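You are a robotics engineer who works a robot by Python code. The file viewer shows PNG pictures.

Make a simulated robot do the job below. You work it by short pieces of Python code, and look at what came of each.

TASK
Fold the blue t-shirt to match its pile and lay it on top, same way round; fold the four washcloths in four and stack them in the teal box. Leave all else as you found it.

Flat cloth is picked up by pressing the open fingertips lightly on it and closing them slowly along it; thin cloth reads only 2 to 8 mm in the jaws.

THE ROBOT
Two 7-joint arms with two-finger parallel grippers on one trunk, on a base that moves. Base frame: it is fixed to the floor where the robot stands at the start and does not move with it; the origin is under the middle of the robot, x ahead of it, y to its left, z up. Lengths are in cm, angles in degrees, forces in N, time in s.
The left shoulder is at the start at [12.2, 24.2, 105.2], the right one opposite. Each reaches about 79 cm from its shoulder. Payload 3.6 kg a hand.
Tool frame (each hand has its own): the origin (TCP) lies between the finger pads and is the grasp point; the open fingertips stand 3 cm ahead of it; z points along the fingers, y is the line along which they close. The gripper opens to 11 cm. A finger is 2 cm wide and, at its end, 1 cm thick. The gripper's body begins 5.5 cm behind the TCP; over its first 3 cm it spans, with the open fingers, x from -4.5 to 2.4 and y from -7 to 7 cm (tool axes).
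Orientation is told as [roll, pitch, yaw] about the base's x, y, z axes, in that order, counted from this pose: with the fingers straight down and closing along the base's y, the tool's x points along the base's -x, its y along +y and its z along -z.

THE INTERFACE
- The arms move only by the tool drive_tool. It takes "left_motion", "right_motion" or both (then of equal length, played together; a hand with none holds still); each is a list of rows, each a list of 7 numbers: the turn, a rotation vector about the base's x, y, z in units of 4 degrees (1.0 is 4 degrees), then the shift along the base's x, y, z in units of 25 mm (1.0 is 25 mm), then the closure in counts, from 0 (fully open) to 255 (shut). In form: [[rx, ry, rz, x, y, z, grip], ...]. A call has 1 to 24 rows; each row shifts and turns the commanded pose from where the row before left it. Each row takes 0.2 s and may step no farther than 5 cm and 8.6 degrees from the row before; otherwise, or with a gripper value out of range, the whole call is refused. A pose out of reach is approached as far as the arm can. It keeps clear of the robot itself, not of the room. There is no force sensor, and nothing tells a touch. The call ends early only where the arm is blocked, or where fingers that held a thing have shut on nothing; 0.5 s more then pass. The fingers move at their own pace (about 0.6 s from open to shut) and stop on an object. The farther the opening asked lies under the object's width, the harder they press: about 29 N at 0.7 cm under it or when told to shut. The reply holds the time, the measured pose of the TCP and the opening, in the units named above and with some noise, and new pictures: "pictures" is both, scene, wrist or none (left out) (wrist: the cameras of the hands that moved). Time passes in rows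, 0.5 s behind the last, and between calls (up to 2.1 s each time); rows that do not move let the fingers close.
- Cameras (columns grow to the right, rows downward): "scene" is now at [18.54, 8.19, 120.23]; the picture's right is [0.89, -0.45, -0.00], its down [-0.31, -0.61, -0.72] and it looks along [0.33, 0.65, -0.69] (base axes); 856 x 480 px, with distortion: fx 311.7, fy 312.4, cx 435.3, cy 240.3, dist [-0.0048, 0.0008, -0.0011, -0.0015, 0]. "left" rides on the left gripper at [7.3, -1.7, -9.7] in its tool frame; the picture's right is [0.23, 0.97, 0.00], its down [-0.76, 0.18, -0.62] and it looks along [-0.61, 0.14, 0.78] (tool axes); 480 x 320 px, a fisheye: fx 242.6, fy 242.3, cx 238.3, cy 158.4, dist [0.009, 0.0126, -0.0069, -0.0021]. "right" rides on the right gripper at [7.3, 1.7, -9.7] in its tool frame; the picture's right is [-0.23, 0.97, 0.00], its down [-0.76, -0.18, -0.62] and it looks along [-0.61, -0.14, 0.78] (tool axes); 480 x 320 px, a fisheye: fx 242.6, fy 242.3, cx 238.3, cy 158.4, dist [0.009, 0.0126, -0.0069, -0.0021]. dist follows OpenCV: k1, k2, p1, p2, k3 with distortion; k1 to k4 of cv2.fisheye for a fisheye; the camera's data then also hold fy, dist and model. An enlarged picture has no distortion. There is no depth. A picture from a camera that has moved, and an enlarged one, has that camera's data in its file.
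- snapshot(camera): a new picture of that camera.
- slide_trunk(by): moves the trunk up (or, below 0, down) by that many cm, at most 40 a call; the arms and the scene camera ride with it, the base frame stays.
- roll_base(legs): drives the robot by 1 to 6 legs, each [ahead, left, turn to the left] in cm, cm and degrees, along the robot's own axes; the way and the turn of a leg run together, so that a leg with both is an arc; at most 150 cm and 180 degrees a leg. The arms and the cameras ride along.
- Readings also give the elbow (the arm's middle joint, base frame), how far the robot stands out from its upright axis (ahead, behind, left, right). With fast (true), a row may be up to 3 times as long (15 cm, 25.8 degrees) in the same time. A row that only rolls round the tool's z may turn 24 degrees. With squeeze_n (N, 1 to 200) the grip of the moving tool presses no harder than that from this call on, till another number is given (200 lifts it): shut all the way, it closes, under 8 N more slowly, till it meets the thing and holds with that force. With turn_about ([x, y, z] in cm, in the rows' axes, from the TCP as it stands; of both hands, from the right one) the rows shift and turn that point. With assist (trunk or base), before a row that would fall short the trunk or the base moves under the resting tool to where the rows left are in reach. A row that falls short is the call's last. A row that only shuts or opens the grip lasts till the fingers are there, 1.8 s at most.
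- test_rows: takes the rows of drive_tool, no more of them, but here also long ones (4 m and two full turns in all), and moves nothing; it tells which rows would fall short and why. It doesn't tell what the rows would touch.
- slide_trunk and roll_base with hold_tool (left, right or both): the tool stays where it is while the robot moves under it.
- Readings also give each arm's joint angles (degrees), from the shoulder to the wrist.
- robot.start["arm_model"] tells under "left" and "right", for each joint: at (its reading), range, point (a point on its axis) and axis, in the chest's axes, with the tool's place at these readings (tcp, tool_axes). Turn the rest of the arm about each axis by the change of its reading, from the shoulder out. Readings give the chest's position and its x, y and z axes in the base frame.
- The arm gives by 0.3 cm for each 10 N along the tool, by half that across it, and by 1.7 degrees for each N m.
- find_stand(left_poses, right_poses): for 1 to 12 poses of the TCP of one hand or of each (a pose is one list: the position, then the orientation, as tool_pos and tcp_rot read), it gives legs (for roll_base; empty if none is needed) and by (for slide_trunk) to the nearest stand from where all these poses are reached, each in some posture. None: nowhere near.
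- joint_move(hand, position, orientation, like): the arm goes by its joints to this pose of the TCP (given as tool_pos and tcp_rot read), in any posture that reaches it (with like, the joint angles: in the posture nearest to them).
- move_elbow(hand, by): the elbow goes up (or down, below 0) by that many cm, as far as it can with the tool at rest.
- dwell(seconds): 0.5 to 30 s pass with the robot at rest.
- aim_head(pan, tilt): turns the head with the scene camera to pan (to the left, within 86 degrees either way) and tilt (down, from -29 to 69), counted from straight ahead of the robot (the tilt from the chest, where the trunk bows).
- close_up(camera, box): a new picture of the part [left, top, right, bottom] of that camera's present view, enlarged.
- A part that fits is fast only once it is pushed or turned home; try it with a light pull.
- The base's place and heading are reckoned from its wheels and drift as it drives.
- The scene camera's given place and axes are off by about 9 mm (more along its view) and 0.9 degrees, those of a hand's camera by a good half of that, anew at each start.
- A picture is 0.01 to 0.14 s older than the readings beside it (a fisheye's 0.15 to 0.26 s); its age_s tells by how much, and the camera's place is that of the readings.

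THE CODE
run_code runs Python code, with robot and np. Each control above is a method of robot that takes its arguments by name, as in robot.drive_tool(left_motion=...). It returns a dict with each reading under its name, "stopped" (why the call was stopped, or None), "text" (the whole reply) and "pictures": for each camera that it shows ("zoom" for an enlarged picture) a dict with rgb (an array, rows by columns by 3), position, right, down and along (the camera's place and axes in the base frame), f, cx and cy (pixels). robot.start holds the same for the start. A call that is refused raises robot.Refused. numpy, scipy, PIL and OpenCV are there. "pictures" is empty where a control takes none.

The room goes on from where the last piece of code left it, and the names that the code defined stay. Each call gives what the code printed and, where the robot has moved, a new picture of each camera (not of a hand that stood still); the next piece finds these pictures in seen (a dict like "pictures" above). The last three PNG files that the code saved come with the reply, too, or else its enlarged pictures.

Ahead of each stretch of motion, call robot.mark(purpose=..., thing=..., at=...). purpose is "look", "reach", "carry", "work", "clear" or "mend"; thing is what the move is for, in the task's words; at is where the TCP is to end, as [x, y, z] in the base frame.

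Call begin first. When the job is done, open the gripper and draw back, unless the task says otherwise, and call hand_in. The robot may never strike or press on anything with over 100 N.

Request:
begin()

```text
The code runs in /workdir/runs/start0.
t: 0.0
left_tool_pos: [32.58, 46.99, 103.38]
left_tcp_rot: [0.3, 0.5, -0.6]
left_opening: 11.0
left_joint angles: [113.9, -7.4, 60.2, 120.1, -54.9, -145.7, -61.5]
left_elbow: [43.1, 22.6, 110.51]
right_tool_pos: [34.62, 5.79, 103.59]
right_tcp_rot: [-0.3, -0.2, -0.1]
right_opening: 11.0
right_joint angles: [135.9, 2.4, -82.0, 104.8, -95.7, 111.0, -111.2]
right_elbow: [39.42, -22.59, 120.79]
trunk travel left (down, up): [-17.1, 59.3]
robot x, y, heading: [0.09, -0.35, 0.1]
stands out: [50.0, 27.0, 54.0, 30.0]
chest position: [10.39, 0.04, 105.73]
chest axes: [[0.9578, 0.0, -0.2874], [0.0, 1.0, -0.0001], [0.2874, 0.0001, 0.9578]]
head pan, tilt: [62.9, 43.5]
at 0 s; pictures: scene, right, left
```

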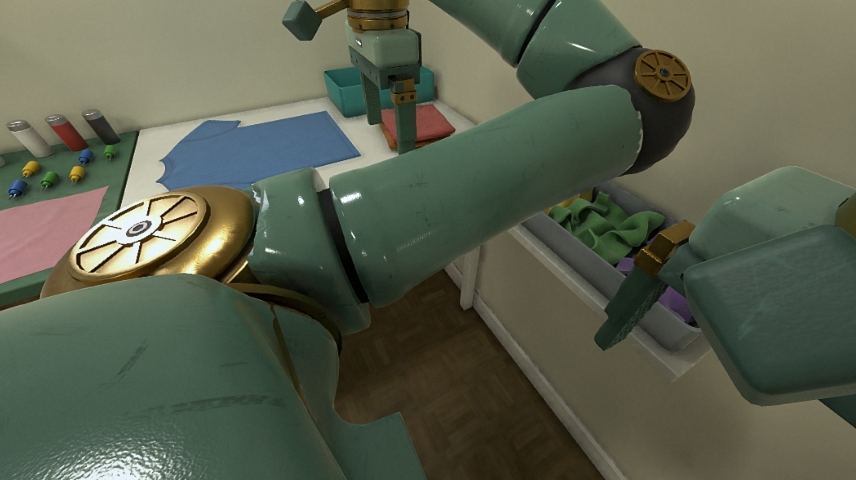

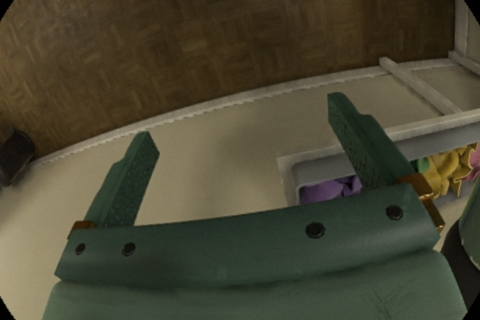

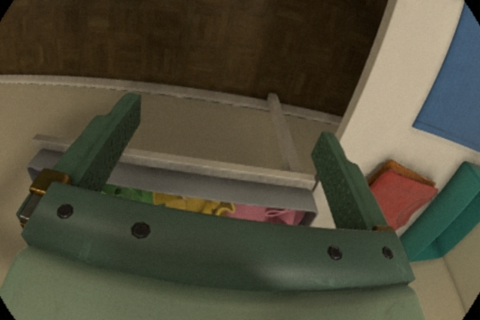

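```python
print(robot.start.keys())
for k,v in robot.start.items():
    if k not in ('pictures',): print(k, v)
for c,p in robot.start['pictures'].items():
    print(c,{k:v for k,v in p.items() if k!='rgb'})
r=robot.close_up(camera='scene',box=[130,40,490,240])
from PIL import Image
Image.fromarray(r['pictures']['zoom']['rgb']).save('z1.png')
print({k:v for k,v in r['pictures']['zoom'].items() if k!='rgb'}, r['pictures']['zoom']['rgb'].shape)
r=robot.close_up(camera='scene',box=[490,160,760,400])
Image.fromarray(r['pictures']['zoom']['rgb']).save('z2.png')
```

```text
dict_keys(['stopped', 'text', 't', 'left_tool_pos', 'left_tcp_rot', 'left_opening', 'left_joint angles', 'left_elbow', 'right_tool_pos', 'right_tcp_rot', 'right_opening', 'right_joint angles', 'right_elbow', 'trunk travel left (down, up)', 'robot x, y, heading', 'stands out', 'chest position', 'chest axes', 'head pan, tilt', 'pictures', 'arm_model'])
stopped None
text t: 0.0
left_tool_pos: [32.58, 46.99, 103.38]
left_tcp_rot: [0.3, 0.5, -0.6]
left_opening: 11.0
left_joint angles: [113.9, -7.4, 60.2, 120.1, -54.9, -145.7, -61.5]
left_elbow: [43.1, 22.6, 110.51]
right_tool_pos: [34.62, 5.79, 103.59]
right_tcp_rot: [-0.3, -0.2, -0.1]
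right_opening: 11.0
right_joint angles: [135.9, 2.4, -82.0, 104.8, -95.7, 111.0, -111.2]
right_elbow: [39.42, -22.59, 120.79]
trunk travel left (down, up): [-17.1, 59.3]
robot x, y, heading: [0.09, -0.35, 0.1]
stands out: [50.0, 27.0, 54.0, 30.0]
chest position: [10.39, 0.04, 105.73]
chest axes: [[0.9578, 0.0, -0.2874], [0.0, 1.0, -0.0001], [0.2874, 0.0001, 0.9578]]
head pan, tilt: [62.9, 43.5]
t 0.0
left_tool_pos [32.58, 46.99, 103.38]
left_tcp_rot [0.3, 0.5, -0.6]
left_opening 11.0
left_joint angles [113.9, -7.4, 60.2, 120.1, -54.9, -145.7, -61.5]
left_elbow [43.1, 22.6, 110.51]
right_tool_pos [34.62, 5.79, 103.59]
right_tcp_rot [-0.3, -0.2, -0.1]
right_opening 11.0
right_joint angles [135.9, 2.4, -82.0, 104.8, -95.7, 111.0, -111.2]
right_elbow [39.42, -22.59, 120.79]
trunk travel left (down, up) [-17.1, 59.3]
robot x, y, heading [0.09, -0.35, 0.1]
stands out [50.0, 27.0, 54.0, 30.0]
chest position [10.39, 0.04, 105.73]
chest axes [[0.9578, 0.0, -0.2874], [0.0, 1.0, -0.0001], [0.2874, 0.0001, 0.9578]]
head pan, tilt [62.9, 43.5]
arm_model {'left': {'at': [113.88, -7.44, 60.2, 120.08, -54.94, -145.69, -61.45], 'range': [[-66.0, 170.0], [-23.0, 147.0], [-147.0, 147.0], [2.0, 144.0], [-164.0, 164.0], [-164.0, 164.0], [-172.0, 172.0]], 'point': [[1.92, 17.35, 0.01], [1.92, 24.16, 0.02], [10.41, 22.94, 3.78], [29.92, 22.63, 14.02], [27.08, 31.02, 17.89], [16.51, 46.87, 22.42], [18.05, 46.89, 17.14]], 'axis': [[0.0, -1.0, -0.0001], [-0.4054, -0.0001, 0.9141], [-0.9064, 0.1294, -0.402], [-0.4106, -0.4929, 0.7671], [0.5398, -0.8094, -0.2312], [0.5866, -0.4238, 0.6901], [-0.2802, -0.0049, 0.9599]], 'slides': [False, False, False, False, False, False, False], 'tcp': [21.84, 46.96, 4.18], 'tool_axes': [[-0.9599, 0.0099, -0.2802], [0.0082, 0.9999, 0.0075], [0.2802, 0.0049, -0.9599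]]}, 'right': {'at': [135.87, 2.4, -82.01, 104.84, -95.68, 111.01, -111.21], 'range': [[-66.0, 170.0], [-23.0, 147.0], [-147.0, 147.0], [2.0, 144.0], [-164.0, 164.0], [-164.0, 164.0], [-172.0, 172.0]], 'point': [[1.93, -17.38, 0.01], [1.93, -24.19, 0.01], [8.43, -24.58, 6.73], [23.41, -22.61, 22.77], [23.04, -13.08, 24.32], [18.21, 5.86, 23.11], [19.81, 5.83, 17.85]], 'axis': [[0.0, -1.0, -0.0001], [0.7182, 0.0001, -0.6958], [0.6952, -0.042, 0.7176], [-0.7153, -0.139, 0.6849], [-0.2467, 0.9671, -0.0614], [-0.6255, 0.3122, -0.715], [0.2911, -0.0058, -0.9567]], 'slides': [False, False, False, False, False, False, False], 'tcp': [23.74, 5.75, 4.94], 'tool_axes': [[-0.9567, 0.0023, -0.2911], [0.0039, 1.0, -0.0049], [0.2911, -0.0058, -0.9567]]}}
scene {'position': array([ 18.54,   8.19, 120.23]), 'right': array([ 8.905e-01, -4.549e-01, -5.000e-04]), 'down': array([-0.3137, -0.6133, -0.7249]), 'along': array([ 0.3294,  0.6457, -0.6888]), 'f': 311.7, 'cx': 435.3, 'cy': 240.3, 'fy': 312.4, 'dist': array([-0.0048,  0.0008, -0.0011, -0.0015,  0.    ]), 'model': 'radial', 'age_s': 0.122}
right {'position': array([ 27.29,   7.57, 113.33]), 'right': array([ 0.2303,  0.9731, -0.0045]), 'down': array([ 0.7589, -0.1766,  0.6268]), 'along': array([ 0.6092, -0.1478, -0.7791]), 'f': 242.6, 'cx': 238.3, 'cy': 158.4, 'fy': 242.3, 'dist': array([ 0.009 ,  0.0126, -0.0069, -0.0021]), 'model': 'fisheye', 'age_s': 0.202}
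left {'position': array([ 25.31,  45.31, 113.18]), 'right': array([-0.2167,  0.9763,  0.0069]), 'down': array([0.7683, 0.1662, 0.6182]), 'along': array([ 0.6023,  0.1393, -0.786 ]), 'f': 242.6, 'cx': 238.3, 'cy': 158.4, 'fy': 242.3, 'dist': array([ 0.009 ,  0.0126, -0.0069, -0.0021]), 'model': 'fisheye', 'age_s': 0.202}
{'position': array([ 18.54,   8.19, 120.23]), 'right': array([ 8.905e-01, -4.549e-01, -5.000e-04]), 'down': array([-0.3137, -0.6133, -0.7249]), 'along': array([ 0.3294,  0.6457, -0.6888]), 'f': 740.9, 'cx': 725.2, 'cy': 477.1, 'age_s': 0.122} (479, 856, 3)
at 0 s; pictures: z1.png, z2.png
```

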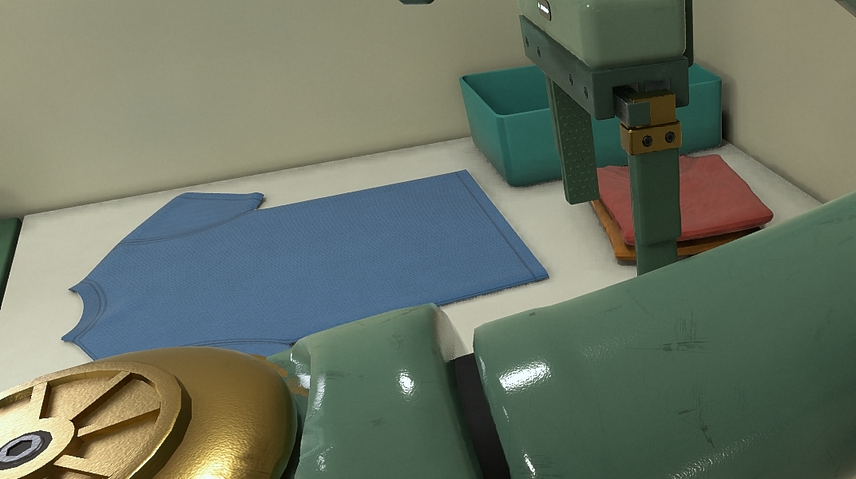

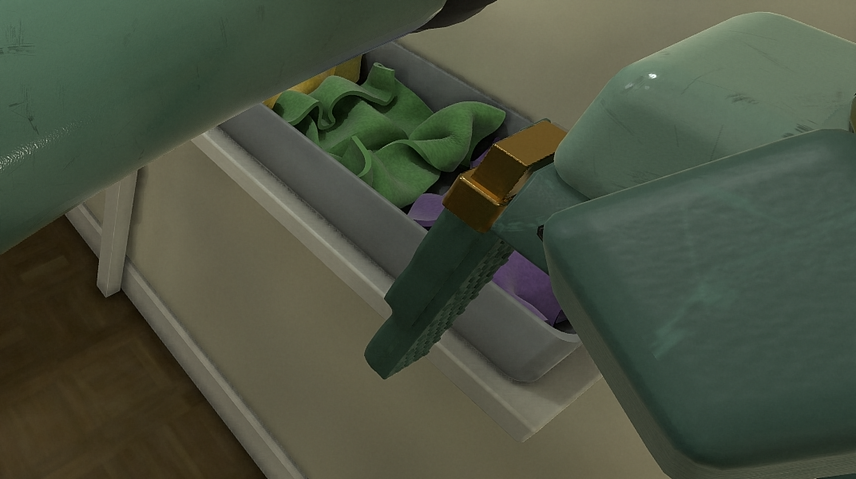

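```python
import cv2, numpy as np
from PIL import Image, ImageDraw
from scipy.spatial.transform import Rotation as Rot
np.set_printoptions(precision=2,suppress=True,linewidth=160)
def ray(p,u,v):
    f=p['f']; fy=p.get('fy',f)
    K=np.array([[f,0,p['cx']],[0,fy,p['cy']],[0,0,1.]])
    pt=np.array([[[u,v]]],float)
    m=p.get('model')
    if m=='fisheye': x,y=cv2.fisheye.undistortPoints(pt,K,np.array(p['dist'],float))[0,0]
    elif m=='radial': x,y=cv2.undistortPoints(pt,K,np.array(p['dist'],float))[0,0]
    else: x,y=(u-p['cx'])/f,(v-p['cy'])/fy
    d=x*np.array(p['right'])+y*np.array(p['down'])+np.array(p['along'])
    return np.array(p['position'],float),d/np.linalg.norm(d)
def onz(p,u,v,z):
    o,d=ray(p,u,v); return o+d*(z-o[2])/d[2]
def proj(p,P):
    P=np.atleast_2d(np.array(P,float))-np.array(p['position'])
    C=np.stack([P@np.array(p['right']),P@np.array(p['down']),P@np.array(p['along'])],1)
    f=p['f']; fy=p.get('fy',f)
    K=np.array([[f,0,p['cx']],[0,fy,p['cy']],[0,0,1.]])
    m=p.get('model')
    if m=='fisheye':
        r=np.hypot(C[:,0],C[:,1])+1e-9; th=np.arctan2(r,C[:,2]); k=p['dist']
        td=th*(1+k[0]*th**2+k[1]*th**4+k[2]*th**6+k[3]*th**8)
        uv=np.stack([f*td*C[:,0]/r+p['cx'],fy*td*C[:,1]/r+p['cy']],1)
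    else:
        x=C[:,0]/C[:,2]; y=C[:,1]/C[:,2]
        if m=='radial':
            k1,k2,p1,p2,k3=p['dist']; r2=np.minimum(x*x+y*y,6); s=1+k1*r2+k2*r2*r2+k3*r2**3
            x,y=x*s+2*p1*x*y+p2*(r2+2*x*x), y*s+p1*(r2+2*y*y)+2*p2*x*y
        uv=np.stack([f*x+p['cx'],fy*y+p['cy']],1)
        uv[C[:,2]<=0.01]=-1e4
    return uv
def tri(obs):
    A=np.zeros((3,3)); b=np.zeros(3); rs=[]
    for p,u,v in obs:
        o,d=ray(p,u,v); M=np.eye(3)-np.outer(d,d); A+=M; b+=M@o; rs.append((o,M))
    X=np.linalg.solve(A,b)
    return X,[round(float(np.linalg.norm(M@(X-o))),2) for o,M in rs]
def save(p,n): Image.fromarray(p['rgb'] if isinstance(p,dict) else p).save(n)
S0=robot.start['pictures']
robot.mark(purpose='look',thing='the table and the room',at=robot.start['left_tool_pos'])
r=robot.aim_head(pan=86,tilt=25); H1=r['pictures']['scene']; save(H1,'h1.png'); print(r['text'])
print({k:v for k,v in H1.items() if k!='rgb'})
```

```text
t: 1.3
left_tool_pos: [32.54, 47.01, 103.42]
left_tcp_rot: [0.3, 0.5, -0.6]
left_opening: 11.0
left_joint angles: [113.9, -7.4, 60.2, 120.0, -55.0, -145.7, -61.5]
left_elbow: [43.11, 22.71, 110.61]
right_tool_pos: [34.68, 5.79, 103.53]
right_tcp_rot: [-0.4, -0.2, -0.1]
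right_opening: 11.0
right_joint angles: [135.8, 2.4, -82.1, 104.8, -95.7, 111.0, -111.3]
right_elbow: [39.42, -22.59, 120.79]
trunk travel left (down, up): [-17.1, 59.3]
robot x, y, heading: [0.09, -0.35, 0.1]
stands out: [50.0, 27.0, 54.0, 30.0]
chest position: [10.39, 0.03, 105.73]
chest axes: [[0.9578, 0.0, -0.2874], [0.0, 1.0, -0.0001], [0.2874, 0.0001, 0.9578]]
head pan, tilt: [86.0, 24.9]
{'position': array([ 15.1 ,  10.37, 123.43]), 'right': array([ 1.  , -0.07, -0.  ]), 'down': array([-0.03, -0.42, -0.91]), 'along': array([ 0.06,  0.9 , -0.42]), 'f': 311.7, 'cx': 435.3, 'cy': 240.3, 'fy': 312.4, 'dist': array([-0.,  0., -0., -0.,  0.]), 'model': 'radial', 'age_s': 0.127}
at 1 s; pictures: scene, h1.png
```

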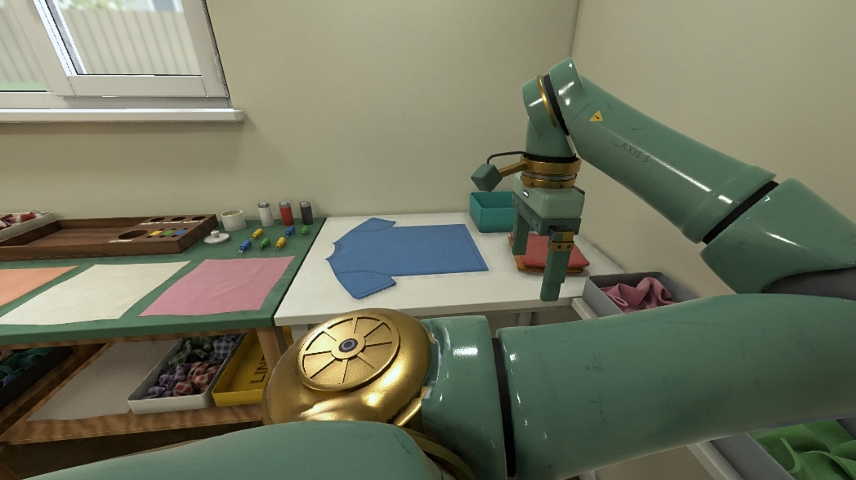

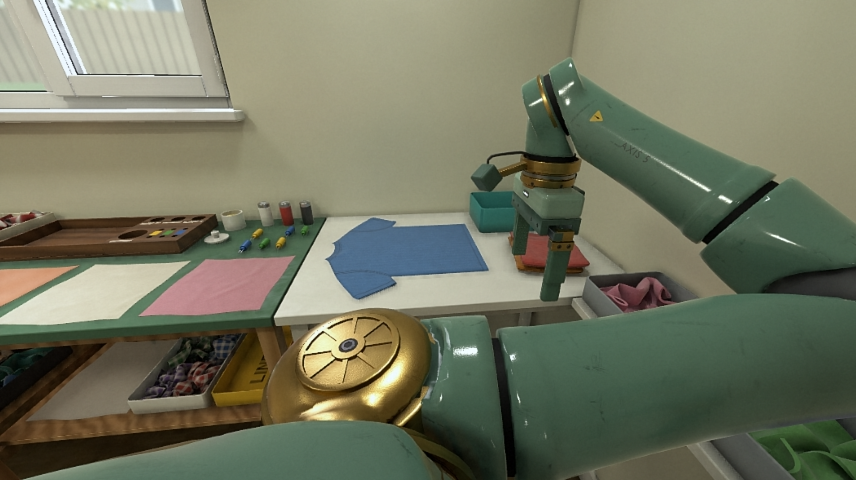

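```python
r=robot.close_up(camera='scene',box=[270,170,620,350]); Z1=r['pictures']['zoom']; save(Z1,'z1.png')
r=robot.close_up(camera='scene',box=[470,190,700,320]); Z2=r['pictures']['zoom']; save(Z2,'z2.png')
Image.fromarray(S0['left']['rgb']).resize((1440,960),Image.LANCZOS).save('z3.png')
print(tri([(S0['scene'],360.5,155.5),(H1,488,270),(S0['left'],413,126)]))
```

```text
(array([34.36, 79.21, 82.34]), [0.32, 0.71, 1.02])
at 1 s; pictures: z1.png, z2.png, z3.png
```

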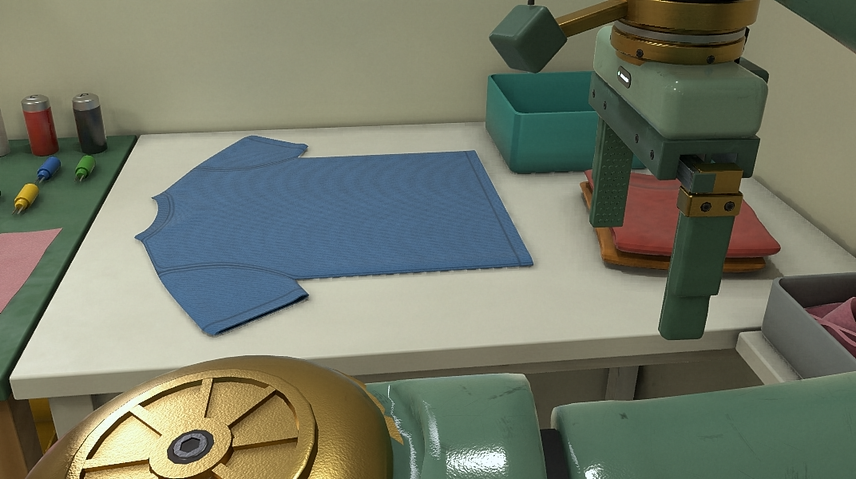

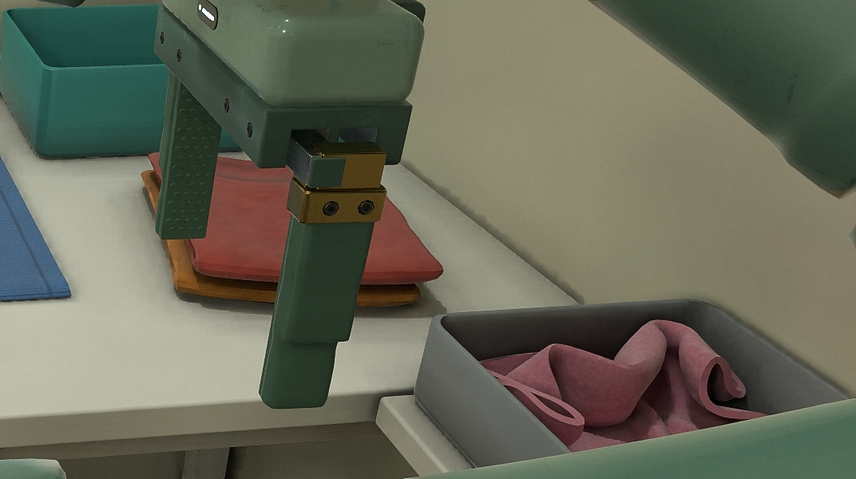

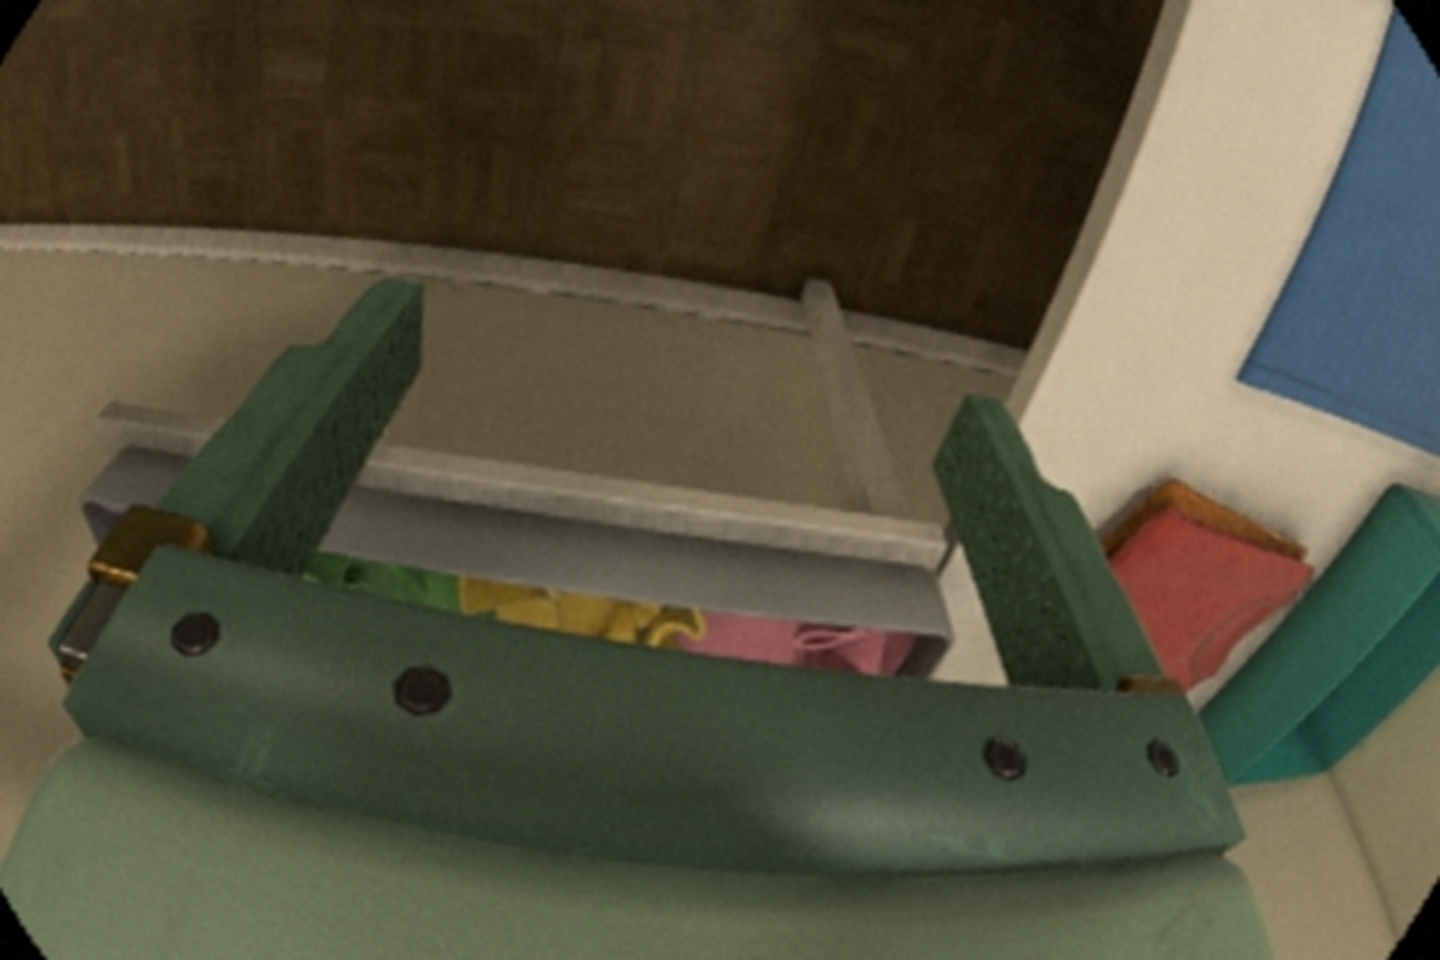

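```python
def topview(p,z,x0,x1,y0,y1,s=8,grid=10,name=None):
    xs=np.arange(x0,x1,1/s); ys=np.arange(y1,y0,-1/s)
    X,Y=np.meshgrid(xs,ys)
    uv=proj(p,np.stack([X.ravel(),Y.ravel(),np.full(X.size,z)],1)).astype(np.float32)
    im=cv2.remap(np.ascontiguousarray(p['rgb']),uv[:,0].reshape(X.shape),uv[:,1].reshape(X.shape),cv2.INTER_CUBIC)
    if grid:
        ov=im.copy()
        for x in np.arange(np.ceil(x0/grid)*grid,x1,grid):
            c=int(round((x-x0)*s)); cv2.line(ov,(c,0),(c,im.shape[0]),(255,255,255),1)
        for y in np.arange(np.ceil(y0/grid)*grid,y1,grid):
            c=int(round((y1-y)*s)); cv2.line(ov,(0,c),(im.shape[1],c),(255,255,255),1)
        im=cv2.addWeighted(ov,0.35,im,0.65,0)
        for x in np.arange(np.ceil(x0/grid)*grid,x1,grid):
            c=int(round((x-x0)*s)); cv2.putText(im,'%g'%x,(c+2,12),0,0.42,(255,0,0),1,cv2.LINE_AA)
        for y in np.arange(np.ceil(y0/grid)*grid,y1,grid):
            c=int(round((y1-y)*s)); cv2.putText(im,'%g'%y,(2,c-2),0,0.42,(255,0,0),1,cv2.LINE_AA)
    if name: Image.fromarray(im).save(name)
    return im
topview(Z1,82,-30,90,55,135,name='t1.png')
for n,(u,v) in dict(tfl=(11,379),tbl=(137,135),hem_n=(534,265),hem_f=(473,151)).items(): print(n,onz(Z1,u,v,82))
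print('shelf corner', tri([(S0['scene'],672,377),(S0['right'],277,157),(S0['left'],35,138)]))
print('shelf corner far', tri([(Z2,381,397),(S0['left'],318,180)]))
print('leg', tri([(S0['scene'],466,308),(S0['right'],383,60),(S0['left'],272,95)]))
print('bin corner', tri([(Z2,434,316),(S0['left'],316,212)]))
```

```text
tfl [-14.29  64.02  82.  ]
tbl [-17.94 122.4   82.  ]
hem_n [33.99 79.47 82.  ]
hem_f [ 32.5  112.19  82.  ]
shelf corner (array([54.31,  8.63, 79.77]), [0.87, 0.74, 0.22])
shelf corner far (array([50.21, 65.81, 82.46]), [0.35, 0.35])
leg (array([67.44, 72.5 ,  3.16]), [0.71, 0.65, 0.12])
bin corner (array([50.99, 63.85, 89.46]), [0.38, 0.38])
at 1 s; pictures: t1.png
```

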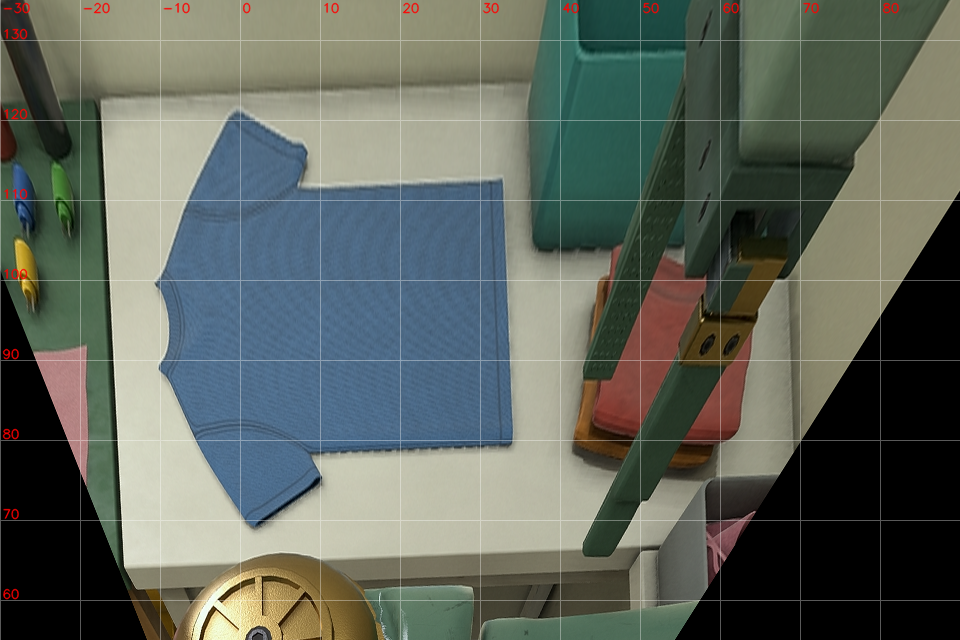

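```python
r=robot.aim_head(pan=0,tilt=55); H2=r['pictures']['scene']; save(H2,'h2.png')
print({k:v for k,v in H2.items() if k!='rgb'})
for poses in ([[0,118,85,0,0,90]],[[0,110,85,0,0,90]],[[0,100,85,0,0,90],[0,72,85,0,0,90]]):
    print(robot.find_stand(left_poses=poses,right_poses=[[32,poses[0][1]-8,85,0,0,90]]))
```

```text
{'position': array([ 22.32,   0.02, 118.51]), 'right': array([ 0., -1.,  0.]), 'down': array([-0.82, -0.  , -0.57]), 'along': array([ 0.57,  0.  , -0.82]), 'f': 311.7, 'cx': 435.3, 'cy': 240.3, 'fy': 312.4, 'dist': array([-0.,  0., -0., -0.,  0.]), 'model': 'radial', 'age_s': 0.129}
{'stopped': None, 'text': 'legs: [[22.5, 60.0, 0.0], [0.0, 0.0, 90.0]]\nby: 10.0', 'legs': [[22.5, 60.0, 0.0], [0.0, 0.0, 90.0]], 'by': 10.0, 'pictures': {}}
{'stopped': None, 'text': 'legs: [[22.5, 60.0, 0.0], [0.0, 0.0, 90.0]]\nby: 10.0', 'legs': [[22.5, 60.0, 0.0], [0.0, 0.0, 90.0]], 'by': 10.0, 'pictures': {}}
{'stopped': None, 'text': 'legs: [[15.0, 52.5, 0.0], [0.0, 0.0, 90.0]]\nby: 20.0', 'legs': [[15.0, 52.5, 0.0], [0.0, 0.0, 90.0]], 'by': 20.0, 'pictures': {}}
at 3 s; pictures: scene, h2.png
```

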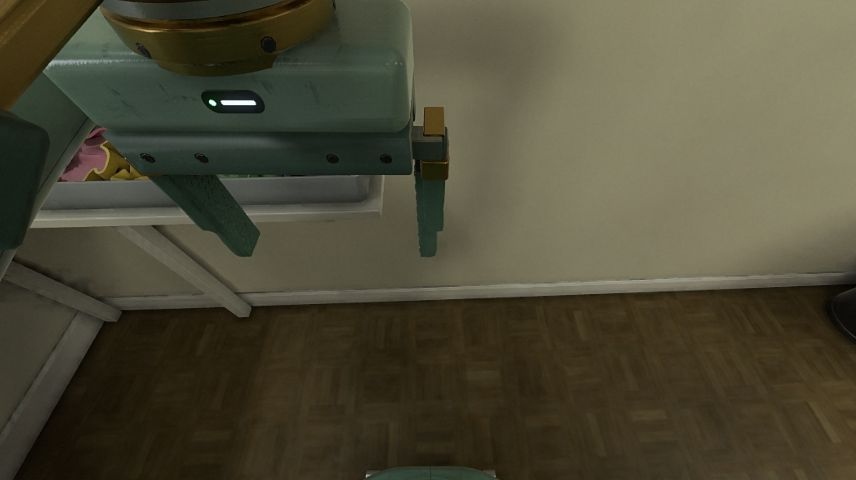

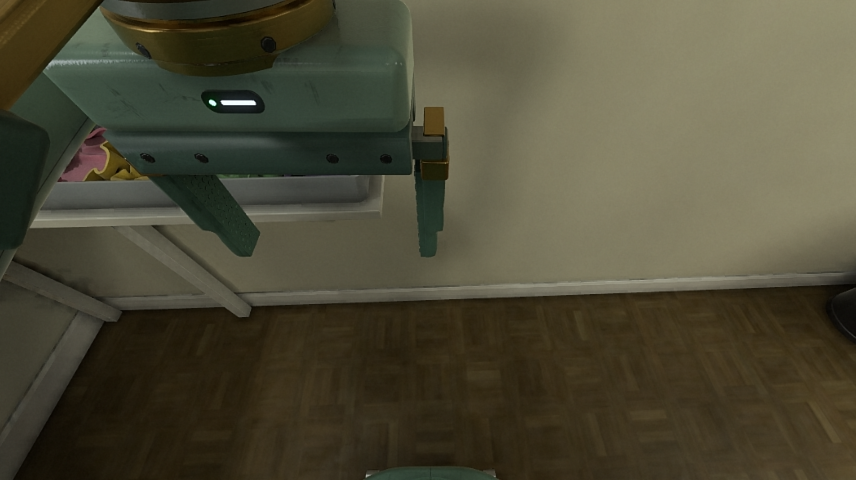

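```python
robot.mark(purpose='reach',thing='blue t-shirt',at=[10,75,110])
r=robot.slide_trunk(by=22); print(r['text'])
r=robot.aim_head(pan=50,tilt=62); H3=r['pictures']['scene']; print(r['head pan, tilt'])
print({k:v for k,v in H3.items() if k!='rgb'})
```

```text
t: 6.6
left_tool_pos: [32.61, 47.0, 125.26]
left_tcp_rot: [0.3, 0.6, -0.7]
left_opening: 11.0
left_joint angles: [108.9, -14.4, 72.8, 109.0, -63.6, -130.8, -52.7]
left_elbow: [34.5, 19.11, 136.2]
right_tool_pos: [34.66, 5.82, 125.5]
right_tcp_rot: [-0.4, -0.1, -0.2]
right_opening: 11.0
right_joint angles: [128.0, 2.8, -94.2, 93.0, -89.9, 105.1, -125.1]
right_elbow: [31.0, -22.81, 144.8]
trunk travel left (down, up): [-39.1, 37.3]
robot x, y, heading: [0.09, -0.35, 0.1]
stands out: [41.0, 27.0, 54.0, 30.0]
chest position: [2.94, 0.01, 127.8]
chest axes: [[0.9969, 0.0, -0.0789], [0.0, 1.0, -0.0002], [0.0789, 0.0002, 0.9969]]
head pan, tilt: [0.0, 55.0]
[50.1, 62.0]
{'position': array([  9.2 ,   5.42, 140.32]), 'right': array([ 0.77, -0.64, -0.  ]), 'down': array([-0.57, -0.68, -0.47]), 'along': array([ 0.3 ,  0.36, -0.88]), 'f': 311.7, 'cx': 435.3, 'cy': 240.3, 'fy': 312.4, 'dist': array([-0.,  0., -0., -0.,  0.]), 'model': 'radial', 'age_s': 0.131}
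at 8 s; pictures: scene, right, left
```

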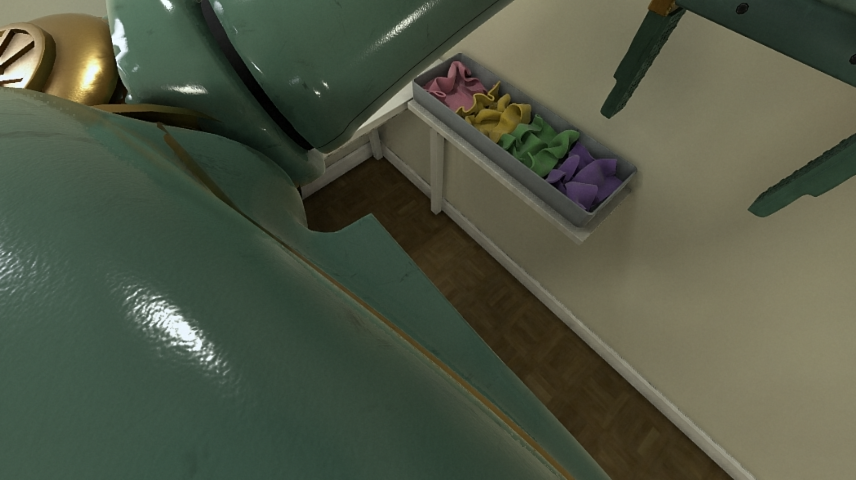

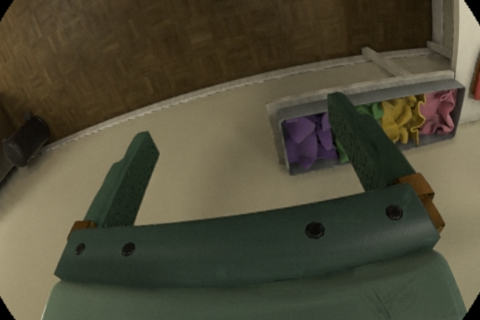

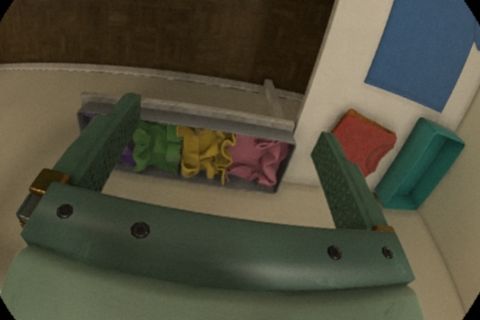

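```python
S1=dict(seen)
r=robot.close_up(camera='scene',box=[390,40,660,250]); ZB=r['pictures']['zoom']; save(ZB,'z1.png')
r=robot.close_up(camera='left',box=[290,80,480,220]); ZP=r['pictures']['zoom']; save(ZP,'z2.png')
r=robot.close_up(camera='left',box=[70,80,310,220]); ZB2=r['pictures']['zoom']; save(ZB2,'z3.png')
print('hem', tri([(Z1,534,265),(S1['left'],364.5,81),(S0['left'],413,126)]))
print('hem far', tri([(Z1,473,151),(S1['left'],443,110)]))
print('body corner',onz(H3,372,213,100),onz(H3,372,213,30), onz(S0['scene'],400,412,100),onz(S0['scene'],400,412,30))
```

```text
hem (array([35.34, 80.82, 81.04]), [0.94, 0.43, 0.52])
hem far (array([ 33.55, 114.46,  80.95]), [0.66, 0.66])
body corner [ 18.55  31.75 100.  ] [34.77 77.47 30.  ] [ 19.58  14.86 100.  ] [23.17 37.96 30.  ]
at 8 s; pictures: z1.png, z2.png, z3.png
```

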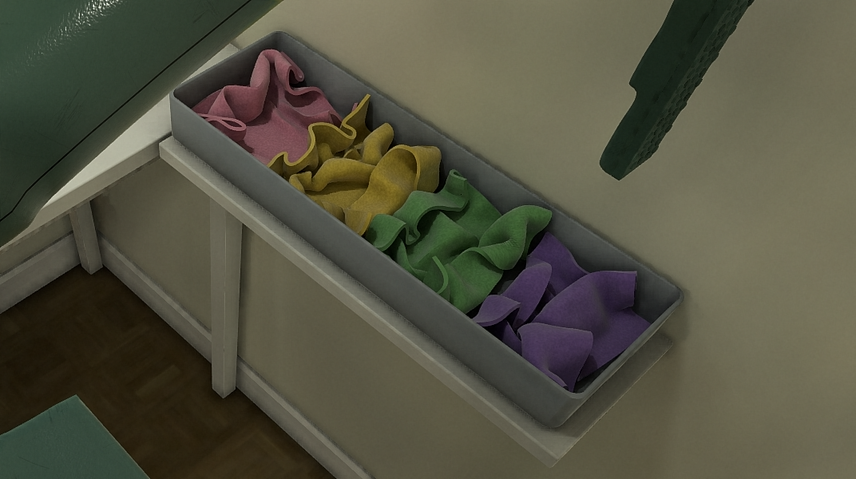

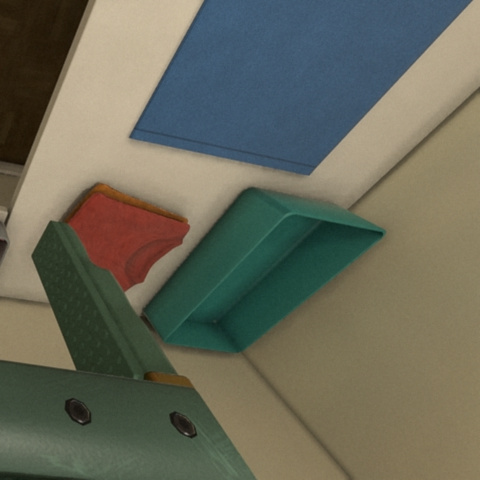

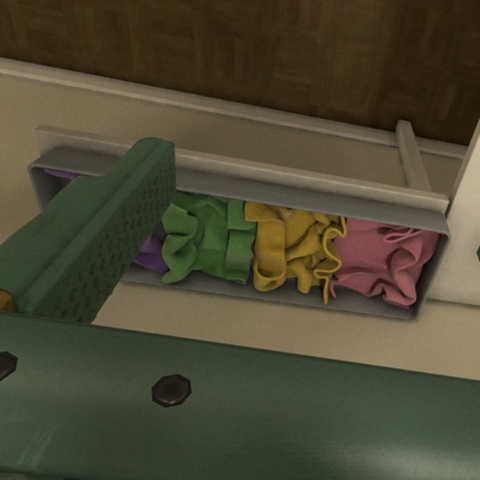

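```python
robot.mark(purpose='look',thing='room for the base at the table',at=[32.6,47,125.3])
r=robot.aim_head(pan=0,tilt=69); H4=r['pictures']['scene']; print(r['head pan, tilt'])
print({k:v for k,v in H4.items() if k!='rgb'})
```

```text
[0.1, 68.8]
{'position': array([ 10.73,   0.02, 139.54]), 'right': array([ 0., -1.,  0.]), 'down': array([-0.93, -0.  , -0.36]), 'along': array([ 0.36,  0.  , -0.93]), 'f': 311.7, 'cx': 435.3, 'cy': 240.3, 'fy': 312.4, 'dist': array([-0.,  0., -0., -0.,  0.]), 'model': 'radial', 'age_s': 0.113}
at 10 s; pictures: scene
```

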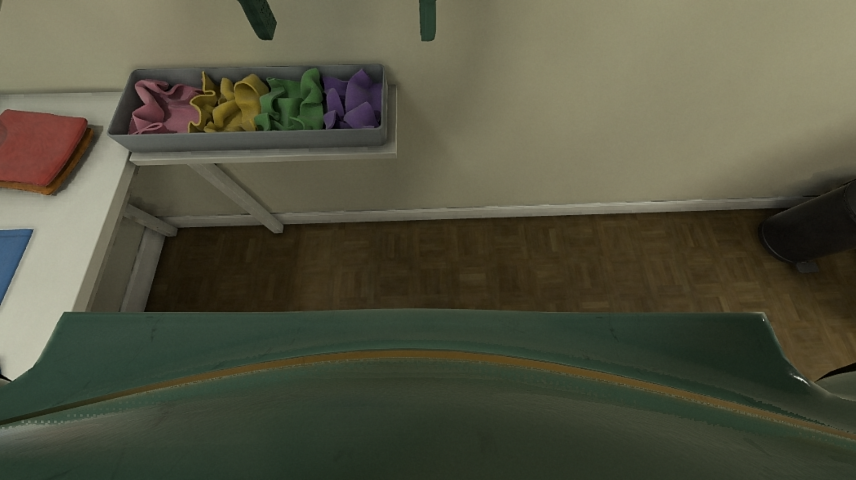

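```python
from scipy.optimize import least_squares
AM=robot.start['arm_model']
R0=np.array([[-1,0,0],[0,1,0],[0,0,-1.]])
def rpy2R(rpy): return Rot.from_euler('xyz',rpy,degrees=True).as_matrix()@R0
def R2rpy(R): return Rot.from_matrix(R@R0.T).as_euler('xyz',degrees=True)
def rod(a,t):
    x,y,z=a; c=np.cos(t); s=np.sin(t); C=1-c
    return np.array([[c+x*x*C,x*y*C-z*s,x*z*C+y*s],[y*x*C+z*s,c+y*y*C,y*z*C-x*s],[z*x*C-y*s,z*y*C+x*s,c+z*z*C]])
for h in AM:
    AM[h]['_ax']=np.array([np.array(a)/np.linalg.norm(a) for a in AM[h]['axis']]); AM[h]['_pt']=np.array(AM[h]['point'])
def fk(h,q):
    m=AM[h]; R=np.eye(3); t=np.zeros(3); pts=[];axs=[]
    for i in range(7):
        a=m['_ax'][i]; p=m['_pt'][i]
        pts.append(R@p+t); axs.append(R@a)
        Ri=rod(a,np.radians(q[i]-m['at'][i])); t=R@(p-Ri@p)+t; R=R@Ri
    return R@np.array(m['tcp'])+t, R@np.array(m['tool_axes']).T, np.array(pts), np.array(axs)
def chest_of(r): return np.array(r['chest position']), np.array(r['chest axes']).T
def chest_model(x,y,head,z):
    bow=np.radians(max(0,16.7-0.552*(z-105.73))); Rz=rod([0,0,1],np.radians(head))
    return np.array([x,y,z])+Rz@np.array([36.5*np.sin(bow),0,0]), Rz@rod([0,1,0],bow)
def ik(h,ch,P,R,q0,iters=80):
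    c,C=ch; Pc=C.T@(np.array(P)-c); Rc=C.T@R; rg=np.array(AM[h]['range']); q=np.array(q0,float)
    for it in range(iters):
        p,Rt,pts,axs=fk(h,q)
        e=np.r_[Pc-p,20*Rot.from_matrix(Rc@Rt.T).as_rotvec()]
        if np.linalg.norm(e)<0.03: break
        J=np.r_[np.cross(axs,p-pts).T,20*axs.T]
        W=np.ones(7)
        for _ in range(3):
            Jw=J*W; dq=W*(Jw.T@np.linalg.solve(Jw@Jw.T+2*np.eye(6),e))
            bad=((q<=rg[:,0]+2.01)&(dq<0))|((q>=rg[:,1]-2.01)&(dq>0))
            if not bad.any(): break
            W[bad]=0
        dq=np.degrees(dq); dq*=min(1,15/(np.abs(dq).max()+1e-9))
        q=np.clip(q+dq,rg[:,0]+2,rg[:,1]-2)
    return q,np.linalg.norm(e),c+C@pts[3]
last=r
for h in ('left','right'):
    c,C=chest_of(r); p,R,pts,_=fk(h,r[h+'_joint angles']); print(h,c+C@p,R2rpy(C@R),r[h+'_tool_pos'],c+C@pts[3],r[h+'_elbow'])
def tilt(R,vec): return Rot.from_rotvec(np.radians(vec)).as_matrix()@R
for z in (110,118,128):
    ch=chest_model(18,47,92,z)
    for h in ('left','right'):
        print(z,h)
        for y in (120,110,100,90,80,72):
            row=''
            for x in range(-10,70,10):
                ok='.'
                for k,tl in enumerate((0,15,30,45)):
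                    q,e,el=ik(h,ch,[x,y,84],tilt(rpy2R([0,0,92]),[tl,0,0]),r[h+'_joint angles'])
                    if e<0.3: ok=str(tl); break
                row+='%4s'%ok
            print(y,row)
```

```text
left [ 32.48  47.   125.42] [ 0.34  0.57 -0.68] [32.57, 47.01, 125.38] [ 34.49  19.17 136.28] [34.49, 19.2, 136.3]
right [ 34.48   5.77 125.61] [-0.37 -0.17 -0.09] [34.57, 5.77, 125.54] [ 30.98 -22.84 144.81] [31.0, -22.81, 144.8]
110 left
120   15  15  30  30   .   .   .   .
110    0   0   0   0  30   .   .   .
100   15  30  15   0   .   .   .   .
90    .   .   .   .   .   .   .   .
80    .   .   .   .   .   .   .   .
72    .   .   .   .   .   .   .   .
110 right
120    .   .  45  30  15  15  30  45
110    .   .  15   0   0   0  15  30
100    .  15   0   0   0   0   0  15
90    .   0   0   0   0   0   0  15
80    .   0   0   0   0   .   .   0
72    .   .   0   0   .   .   .   .
118 left
120   30  30  45   .   .   .   .   .
110    0   0   0  15   .   .   .   .
100    0   0   0   0   .   .   .   .
90   15   .   .   .   .   .   .   .
80    .   .   .   .   .   .   .   .
72    .   .   .   .   .   .   .   .
118 right
120    .   .   .  45  30  30  30  45
110    .   .  15   0   0  15  15  30
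100    .  30   0   0   0   0   0  15
90    .   0   0   0   0   0   0   0
80    .   0   0   0   0   0   0   0
72    .   0   0   0   .   .   .   0
128 left
120    .   .   .   .   .   .   .   .
110   15  15  30   .   .   .   .   .
100    0   0   0  15   .   .   .   .
90    0   0   0   .   .   .   .   .
80    0   0   .   .   .   .   .   .
72    0   .   .   .   .   .   .   .
128 right
120    .   .   .   .   .   .   .   .
110    .   .   .  30  15  15  30  45
100    .   .  15   0   0   0   0  15
90    .   .   0   0   0   0   0   0
80    .   0   0   0   0   0   0   0
72    .   0   0   0   0   0   0   0
at 10 s; pictures: none, as the robot has not moved
```

```python
import time
rng=np.random.default_rng(0)
def margin(h,q):
    rg=np.array(AM[h]['range']); return np.min(np.minimum(q-rg[:,0],rg[:,1]-q))
def sols(h,ch,P,R,n=40):
    rg=np.array(AM[h]['range']); out=[]
    for i in range(n):
        q,e,el=ik(h,ch,P,R,rng.uniform(rg[:,0],rg[:,1]))
        if e<0.1: out.append((q,el))
    return out
ch=chest_model(18,47,92,120)
for yaw in (-90,0,90,180):
    print('yaw',yaw)
    s=sols('right',ch,[28,90,85],rpy2R([0,0,92+yaw]),60)
    s.sort(key=lambda a:(np.sign(a[0][5]),a[1][2]))
    for q,el in s[::max(1,len(s)//10)]: print(np.round(q),np.round(el),round(margin('right',q)))
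```

```text
yaw -90
[  37.   16.  -41.  107.   99. -155. -154.] [48. 72. 94.] 9
[  60.   30.  -72.  107. -162.  117.  -60.] [ 55.  79. 103.] 2
[  61.   31.  -73.  107. -161.  117.  -59.] [ 55.  79. 103.] 3
[  61.   31.  -73.  107. -161.  116.  -59.] [ 55.  79. 103.] 3
[  66.   32.  -79.  107. -155.  111.  -54.] [ 55.  80. 105.] 9
[  93.   29. -113.  107. -125.   79.  -31.] [ 54.  84. 116.] 34
[ 101.   25. -123.  107. -117.   69.  -26.] [ 52.  85. 119.] 24
[ 106.   22. -129.  107. -112.   62.  -23.] [ 51.  85. 121.] 18
[ 117.   11. -145.  107.  -94.   43.  -18.] [ 45.  86. 127.] 2
yaw 0
[  34.   13.  -37.  107.  101. -162.  118.] [47. 71. 93.] 2
[  34.   13.  -37.  107.  101. -162.  118.] [47. 71. 93.] 2
[  38.   18.  -43.  107.   99. -152.  115.] [49. 72. 94.] 12
[  41.   20.  -47.  107.   98. -146.  114.] [50. 73. 95.] 18
[  42.   21.  -49.  107.   98. -144.  113.] [50. 74. 96.] 20
[  84.   32. -101.  107.   99.  -91.  105.] [ 55.  83. 112.] 37
[ 103.   24. -125.  107.  101.  -67.  102.] [ 52.  85. 120.] 22
[ 39.  18. -44. 107. 154. 151. 170.] [49. 73. 95.] 2
[  67.   32.  -80.  107. -154.  110. -143.] [ 55.  80. 105.] 10
[  73.   32.  -88.  107. -146.  102. -137.] [ 55.  81. 108.] 18
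[  89.   31. -107.  107. -130.   85. -125.] [ 54.  83. 114.] 34
[ 113.   16. -139.  107. -102.   51. -109.] [ 48.  86. 125.] 8
[ 117.   11. -145.  107.  -94.   43. -108.] [ 45.  86. 127.] 2
[ 117.   11. -145.  107.  -94.   43. -108.] [ 45.  86. 127.] 2
yaw 90
[  34.   13.  -37.  107.  101. -162.   28.] [47. 71. 93.] 2
[  42.   21.  -48.  107.   98. -145.   23.] [50. 74. 96.] 19
[  64.   31.  -76.  107.   97. -114.   18.] [ 55.  79. 104.] 37
[  96.   28. -117.  107.  100.  -75.   13.] [ 53.  84. 117.] 30
[ 116.   11. -145.  107.  108.  -43.    4.] [ 45.  86. 127.] 2
[ 40.  20. -46. 107. 159. 148.  84.] [50. 73. 95.] 5
[  60.   30.  -72.  107. -162.  118.  120.] [ 55.  78. 103.] 2
[  62.   31.  -74.  107. -159.  115.  122.] [ 55.  79. 103.] 5
[  62.   31.  -75.  107. -159.  115.  123.] [ 55.  79. 104.] 5
[  63.   31.  -76.  107. -158.  114.  123.] [ 55.  79. 104.] 6
[  81.   32.  -97.  107. -138.   94.  139.] [ 55.  82. 111.] 26
[ 110.   18. -135.  107. -105.   55.  160.] [ 49.  86. 124.] 12
[ 116.   11. -145.  107.  -94.   43.  162.] [ 45.  86. 127.] 2
yaw 180
[  34.   13.  -38.  107.  101. -162.  -62.] [47. 71. 93.] 2
[  34.   13.  -37.  107.  101. -162.  -62.] [47. 71. 93.] 2
[  52.   27.  -62.  107.   97. -128.  -70.] [ 53.  77. 100.] 36
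[  75.   32.  -90.  107.   98. -101.  -73.] [ 55.  81. 108.] 37
[ 41.  20. -47. 107. 160. 147.  -5.] [50. 73. 95.] 4
[ 41.  21. -48. 107. 162. 145.  -3.] [50. 73. 96.] 2
[  60.   30.  -72.  107. -162.  118.   30.] [ 55.  78. 103.] 2
[  61.   31.  -73.  107. -160.  116.   31.] [ 55.  79. 103.] 4
[  61.   31.  -74.  107. -160.  116.   31.] [ 55.  79. 103.] 4
[  77.   32.  -92.  107. -143.   99.   46.] [ 55.  82. 109.] 21
[  83.   32. -101.  107. -135.   91.   52.] [ 55.  83. 112.] 29
[  92.   30. -112.  107. -127.   81.   58.] [ 54.  84. 115.] 35
[  95.   28. -116.  107. -123.   77.   60.] [ 53.  84. 117.] 31
[ 102.   25. -125.  107. -115.   67.   65.] [ 52.  85. 120.] 22
[ 114.   14. -141.  107.  -99.   48.   71.] [ 47.  86. 126.] 6
at 10 s; pictures: none, as the robot has not moved
```

```python
T0=time.time()
robot.mark(purpose='reach',thing='blue t-shirt',at=[2,110,100])
r=robot.roll_base(legs=[[0,0,92],[45.8,-17.6,0]]); print(r['text'])
r=robot.aim_head(pan=0,tilt=52); H5=r['pictures']['scene']; last=r
```

```text
t: 19.7
left_tool_pos: [-31.83, 75.8, 125.38]
left_tcp_rot: [0.3, 0.5, 91.1]
left_opening: 11.0
left_joint angles: [109.0, -14.3, 72.8, 108.9, -63.6, -130.9, -52.6]
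left_elbow: [-3.98, 78.6, 136.3]
right_tool_pos: [9.33, 79.08, 125.55]
right_tcp_rot: [-0.4, -0.1, 91.6]
right_opening: 11.0
right_joint angles: [128.0, 2.9, -94.1, 93.2, -89.9, 105.0, -125.0]
right_elbow: [38.09, 76.41, 144.81]
trunk travel left (down, up): [-39.2, 37.1]
robot x, y, heading: [16.43, 44.75, 91.8]
stands out: [41.0, 30.0, 54.0, 30.0]
chest position: [16.05, 47.56, 127.83]
chest axes: [[-0.0305, 0.9964, -0.0786], [-0.9995, -0.0306, -0.0003], [-0.0027, 0.0786, 0.9969]]
head pan, tilt: [0.0, 68.8]
at 21 s; pictures: scene, right, left
```

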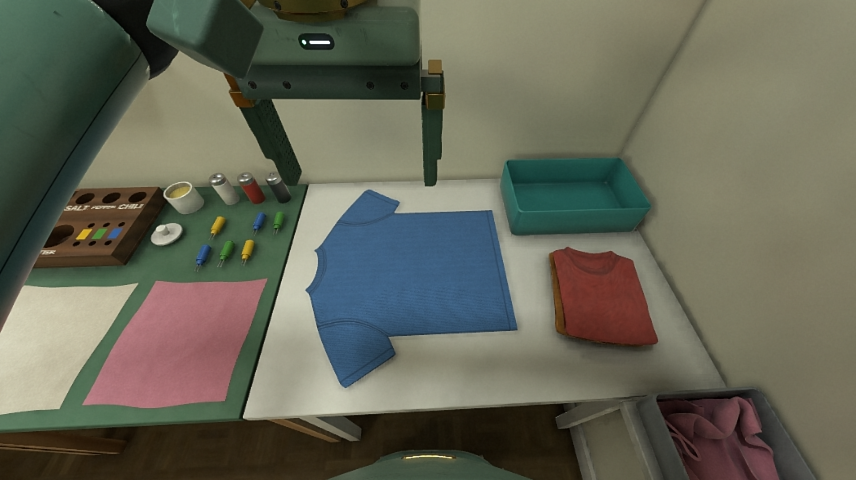

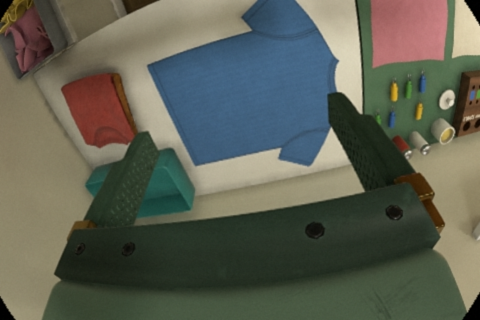

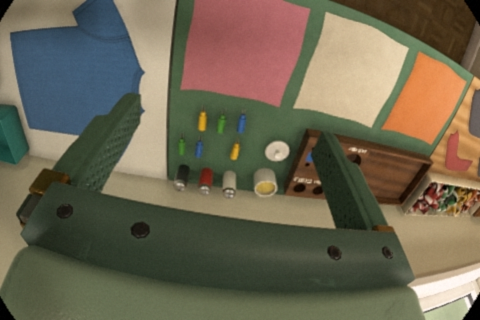

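```python
S2=dict(seen)
def zoom(cam,box,name=None):
    p=robot.close_up(camera=cam,box=[int(b) for b in box])['pictures']['zoom']
    if name: save(p,name)
    return p
ZS=zoom('scene',[235,170,585,400],'z1.png')
ZP=zoom('scene',[520,232,700,360],'z2.png')
ZX=zoom('scene',[470,140,690,260],'z3.png')
print({k:v for k,v in H5.items() if k!='rgb'})
```

```text
{'position': array([ 15.76,  57.62, 141.64]), 'right': array([1.  , 0.03, 0.  ]), 'down': array([ 0.02, -0.79, -0.61]), 'along': array([-0.02,  0.61, -0.79]), 'f': 311.7, 'cx': 435.3, 'cy': 240.3, 'fy': 312.4, 'dist': array([-0.,  0., -0., -0.,  0.]), 'model': 'radial', 'age_s': 0.125}
at 21 s; pictures: z1.png, z2.png, z3.png
```

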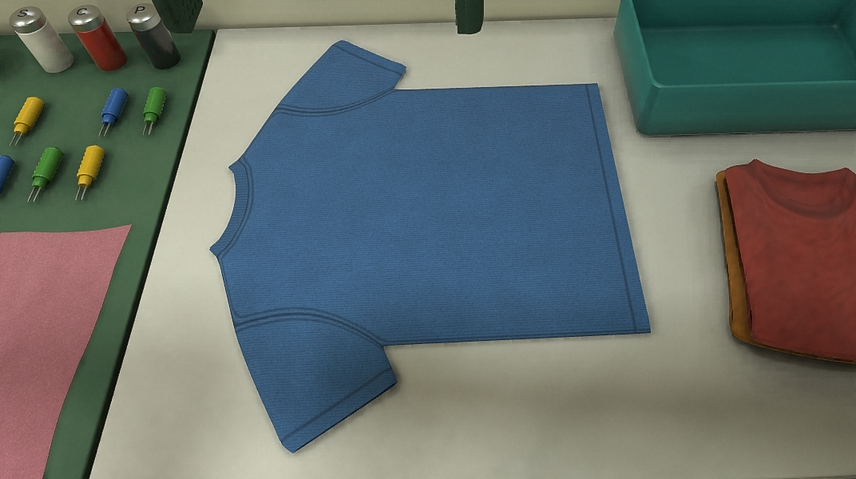

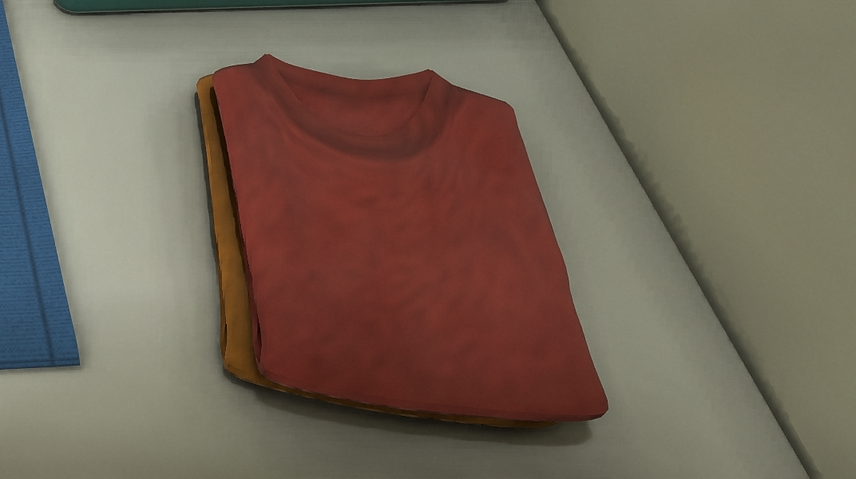

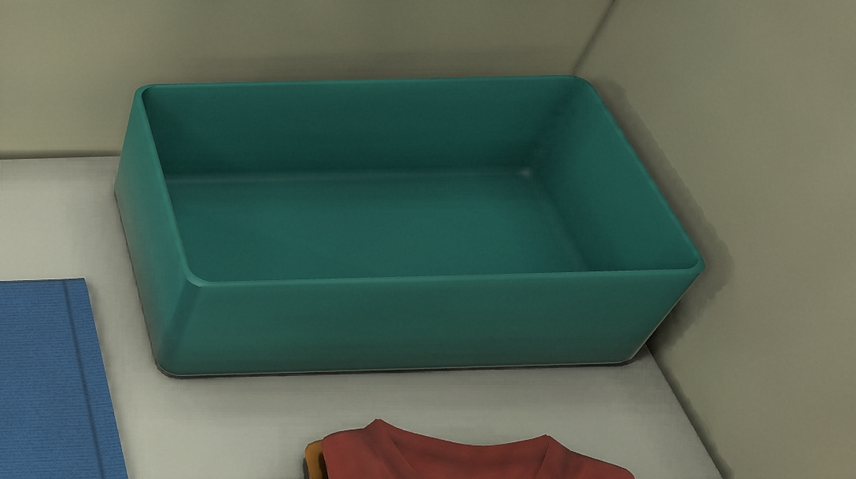

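```python
ZR=zoom('right',[40,0,360,220],'z1.png')
ZL=zoom('left',[0,0,180,170],'z2.png')
topview(H5,81,-25,75,55,130,s=10,name='t1.png');
```

```text
at 21 s; pictures: z1.png, z2.png, t1.png
```

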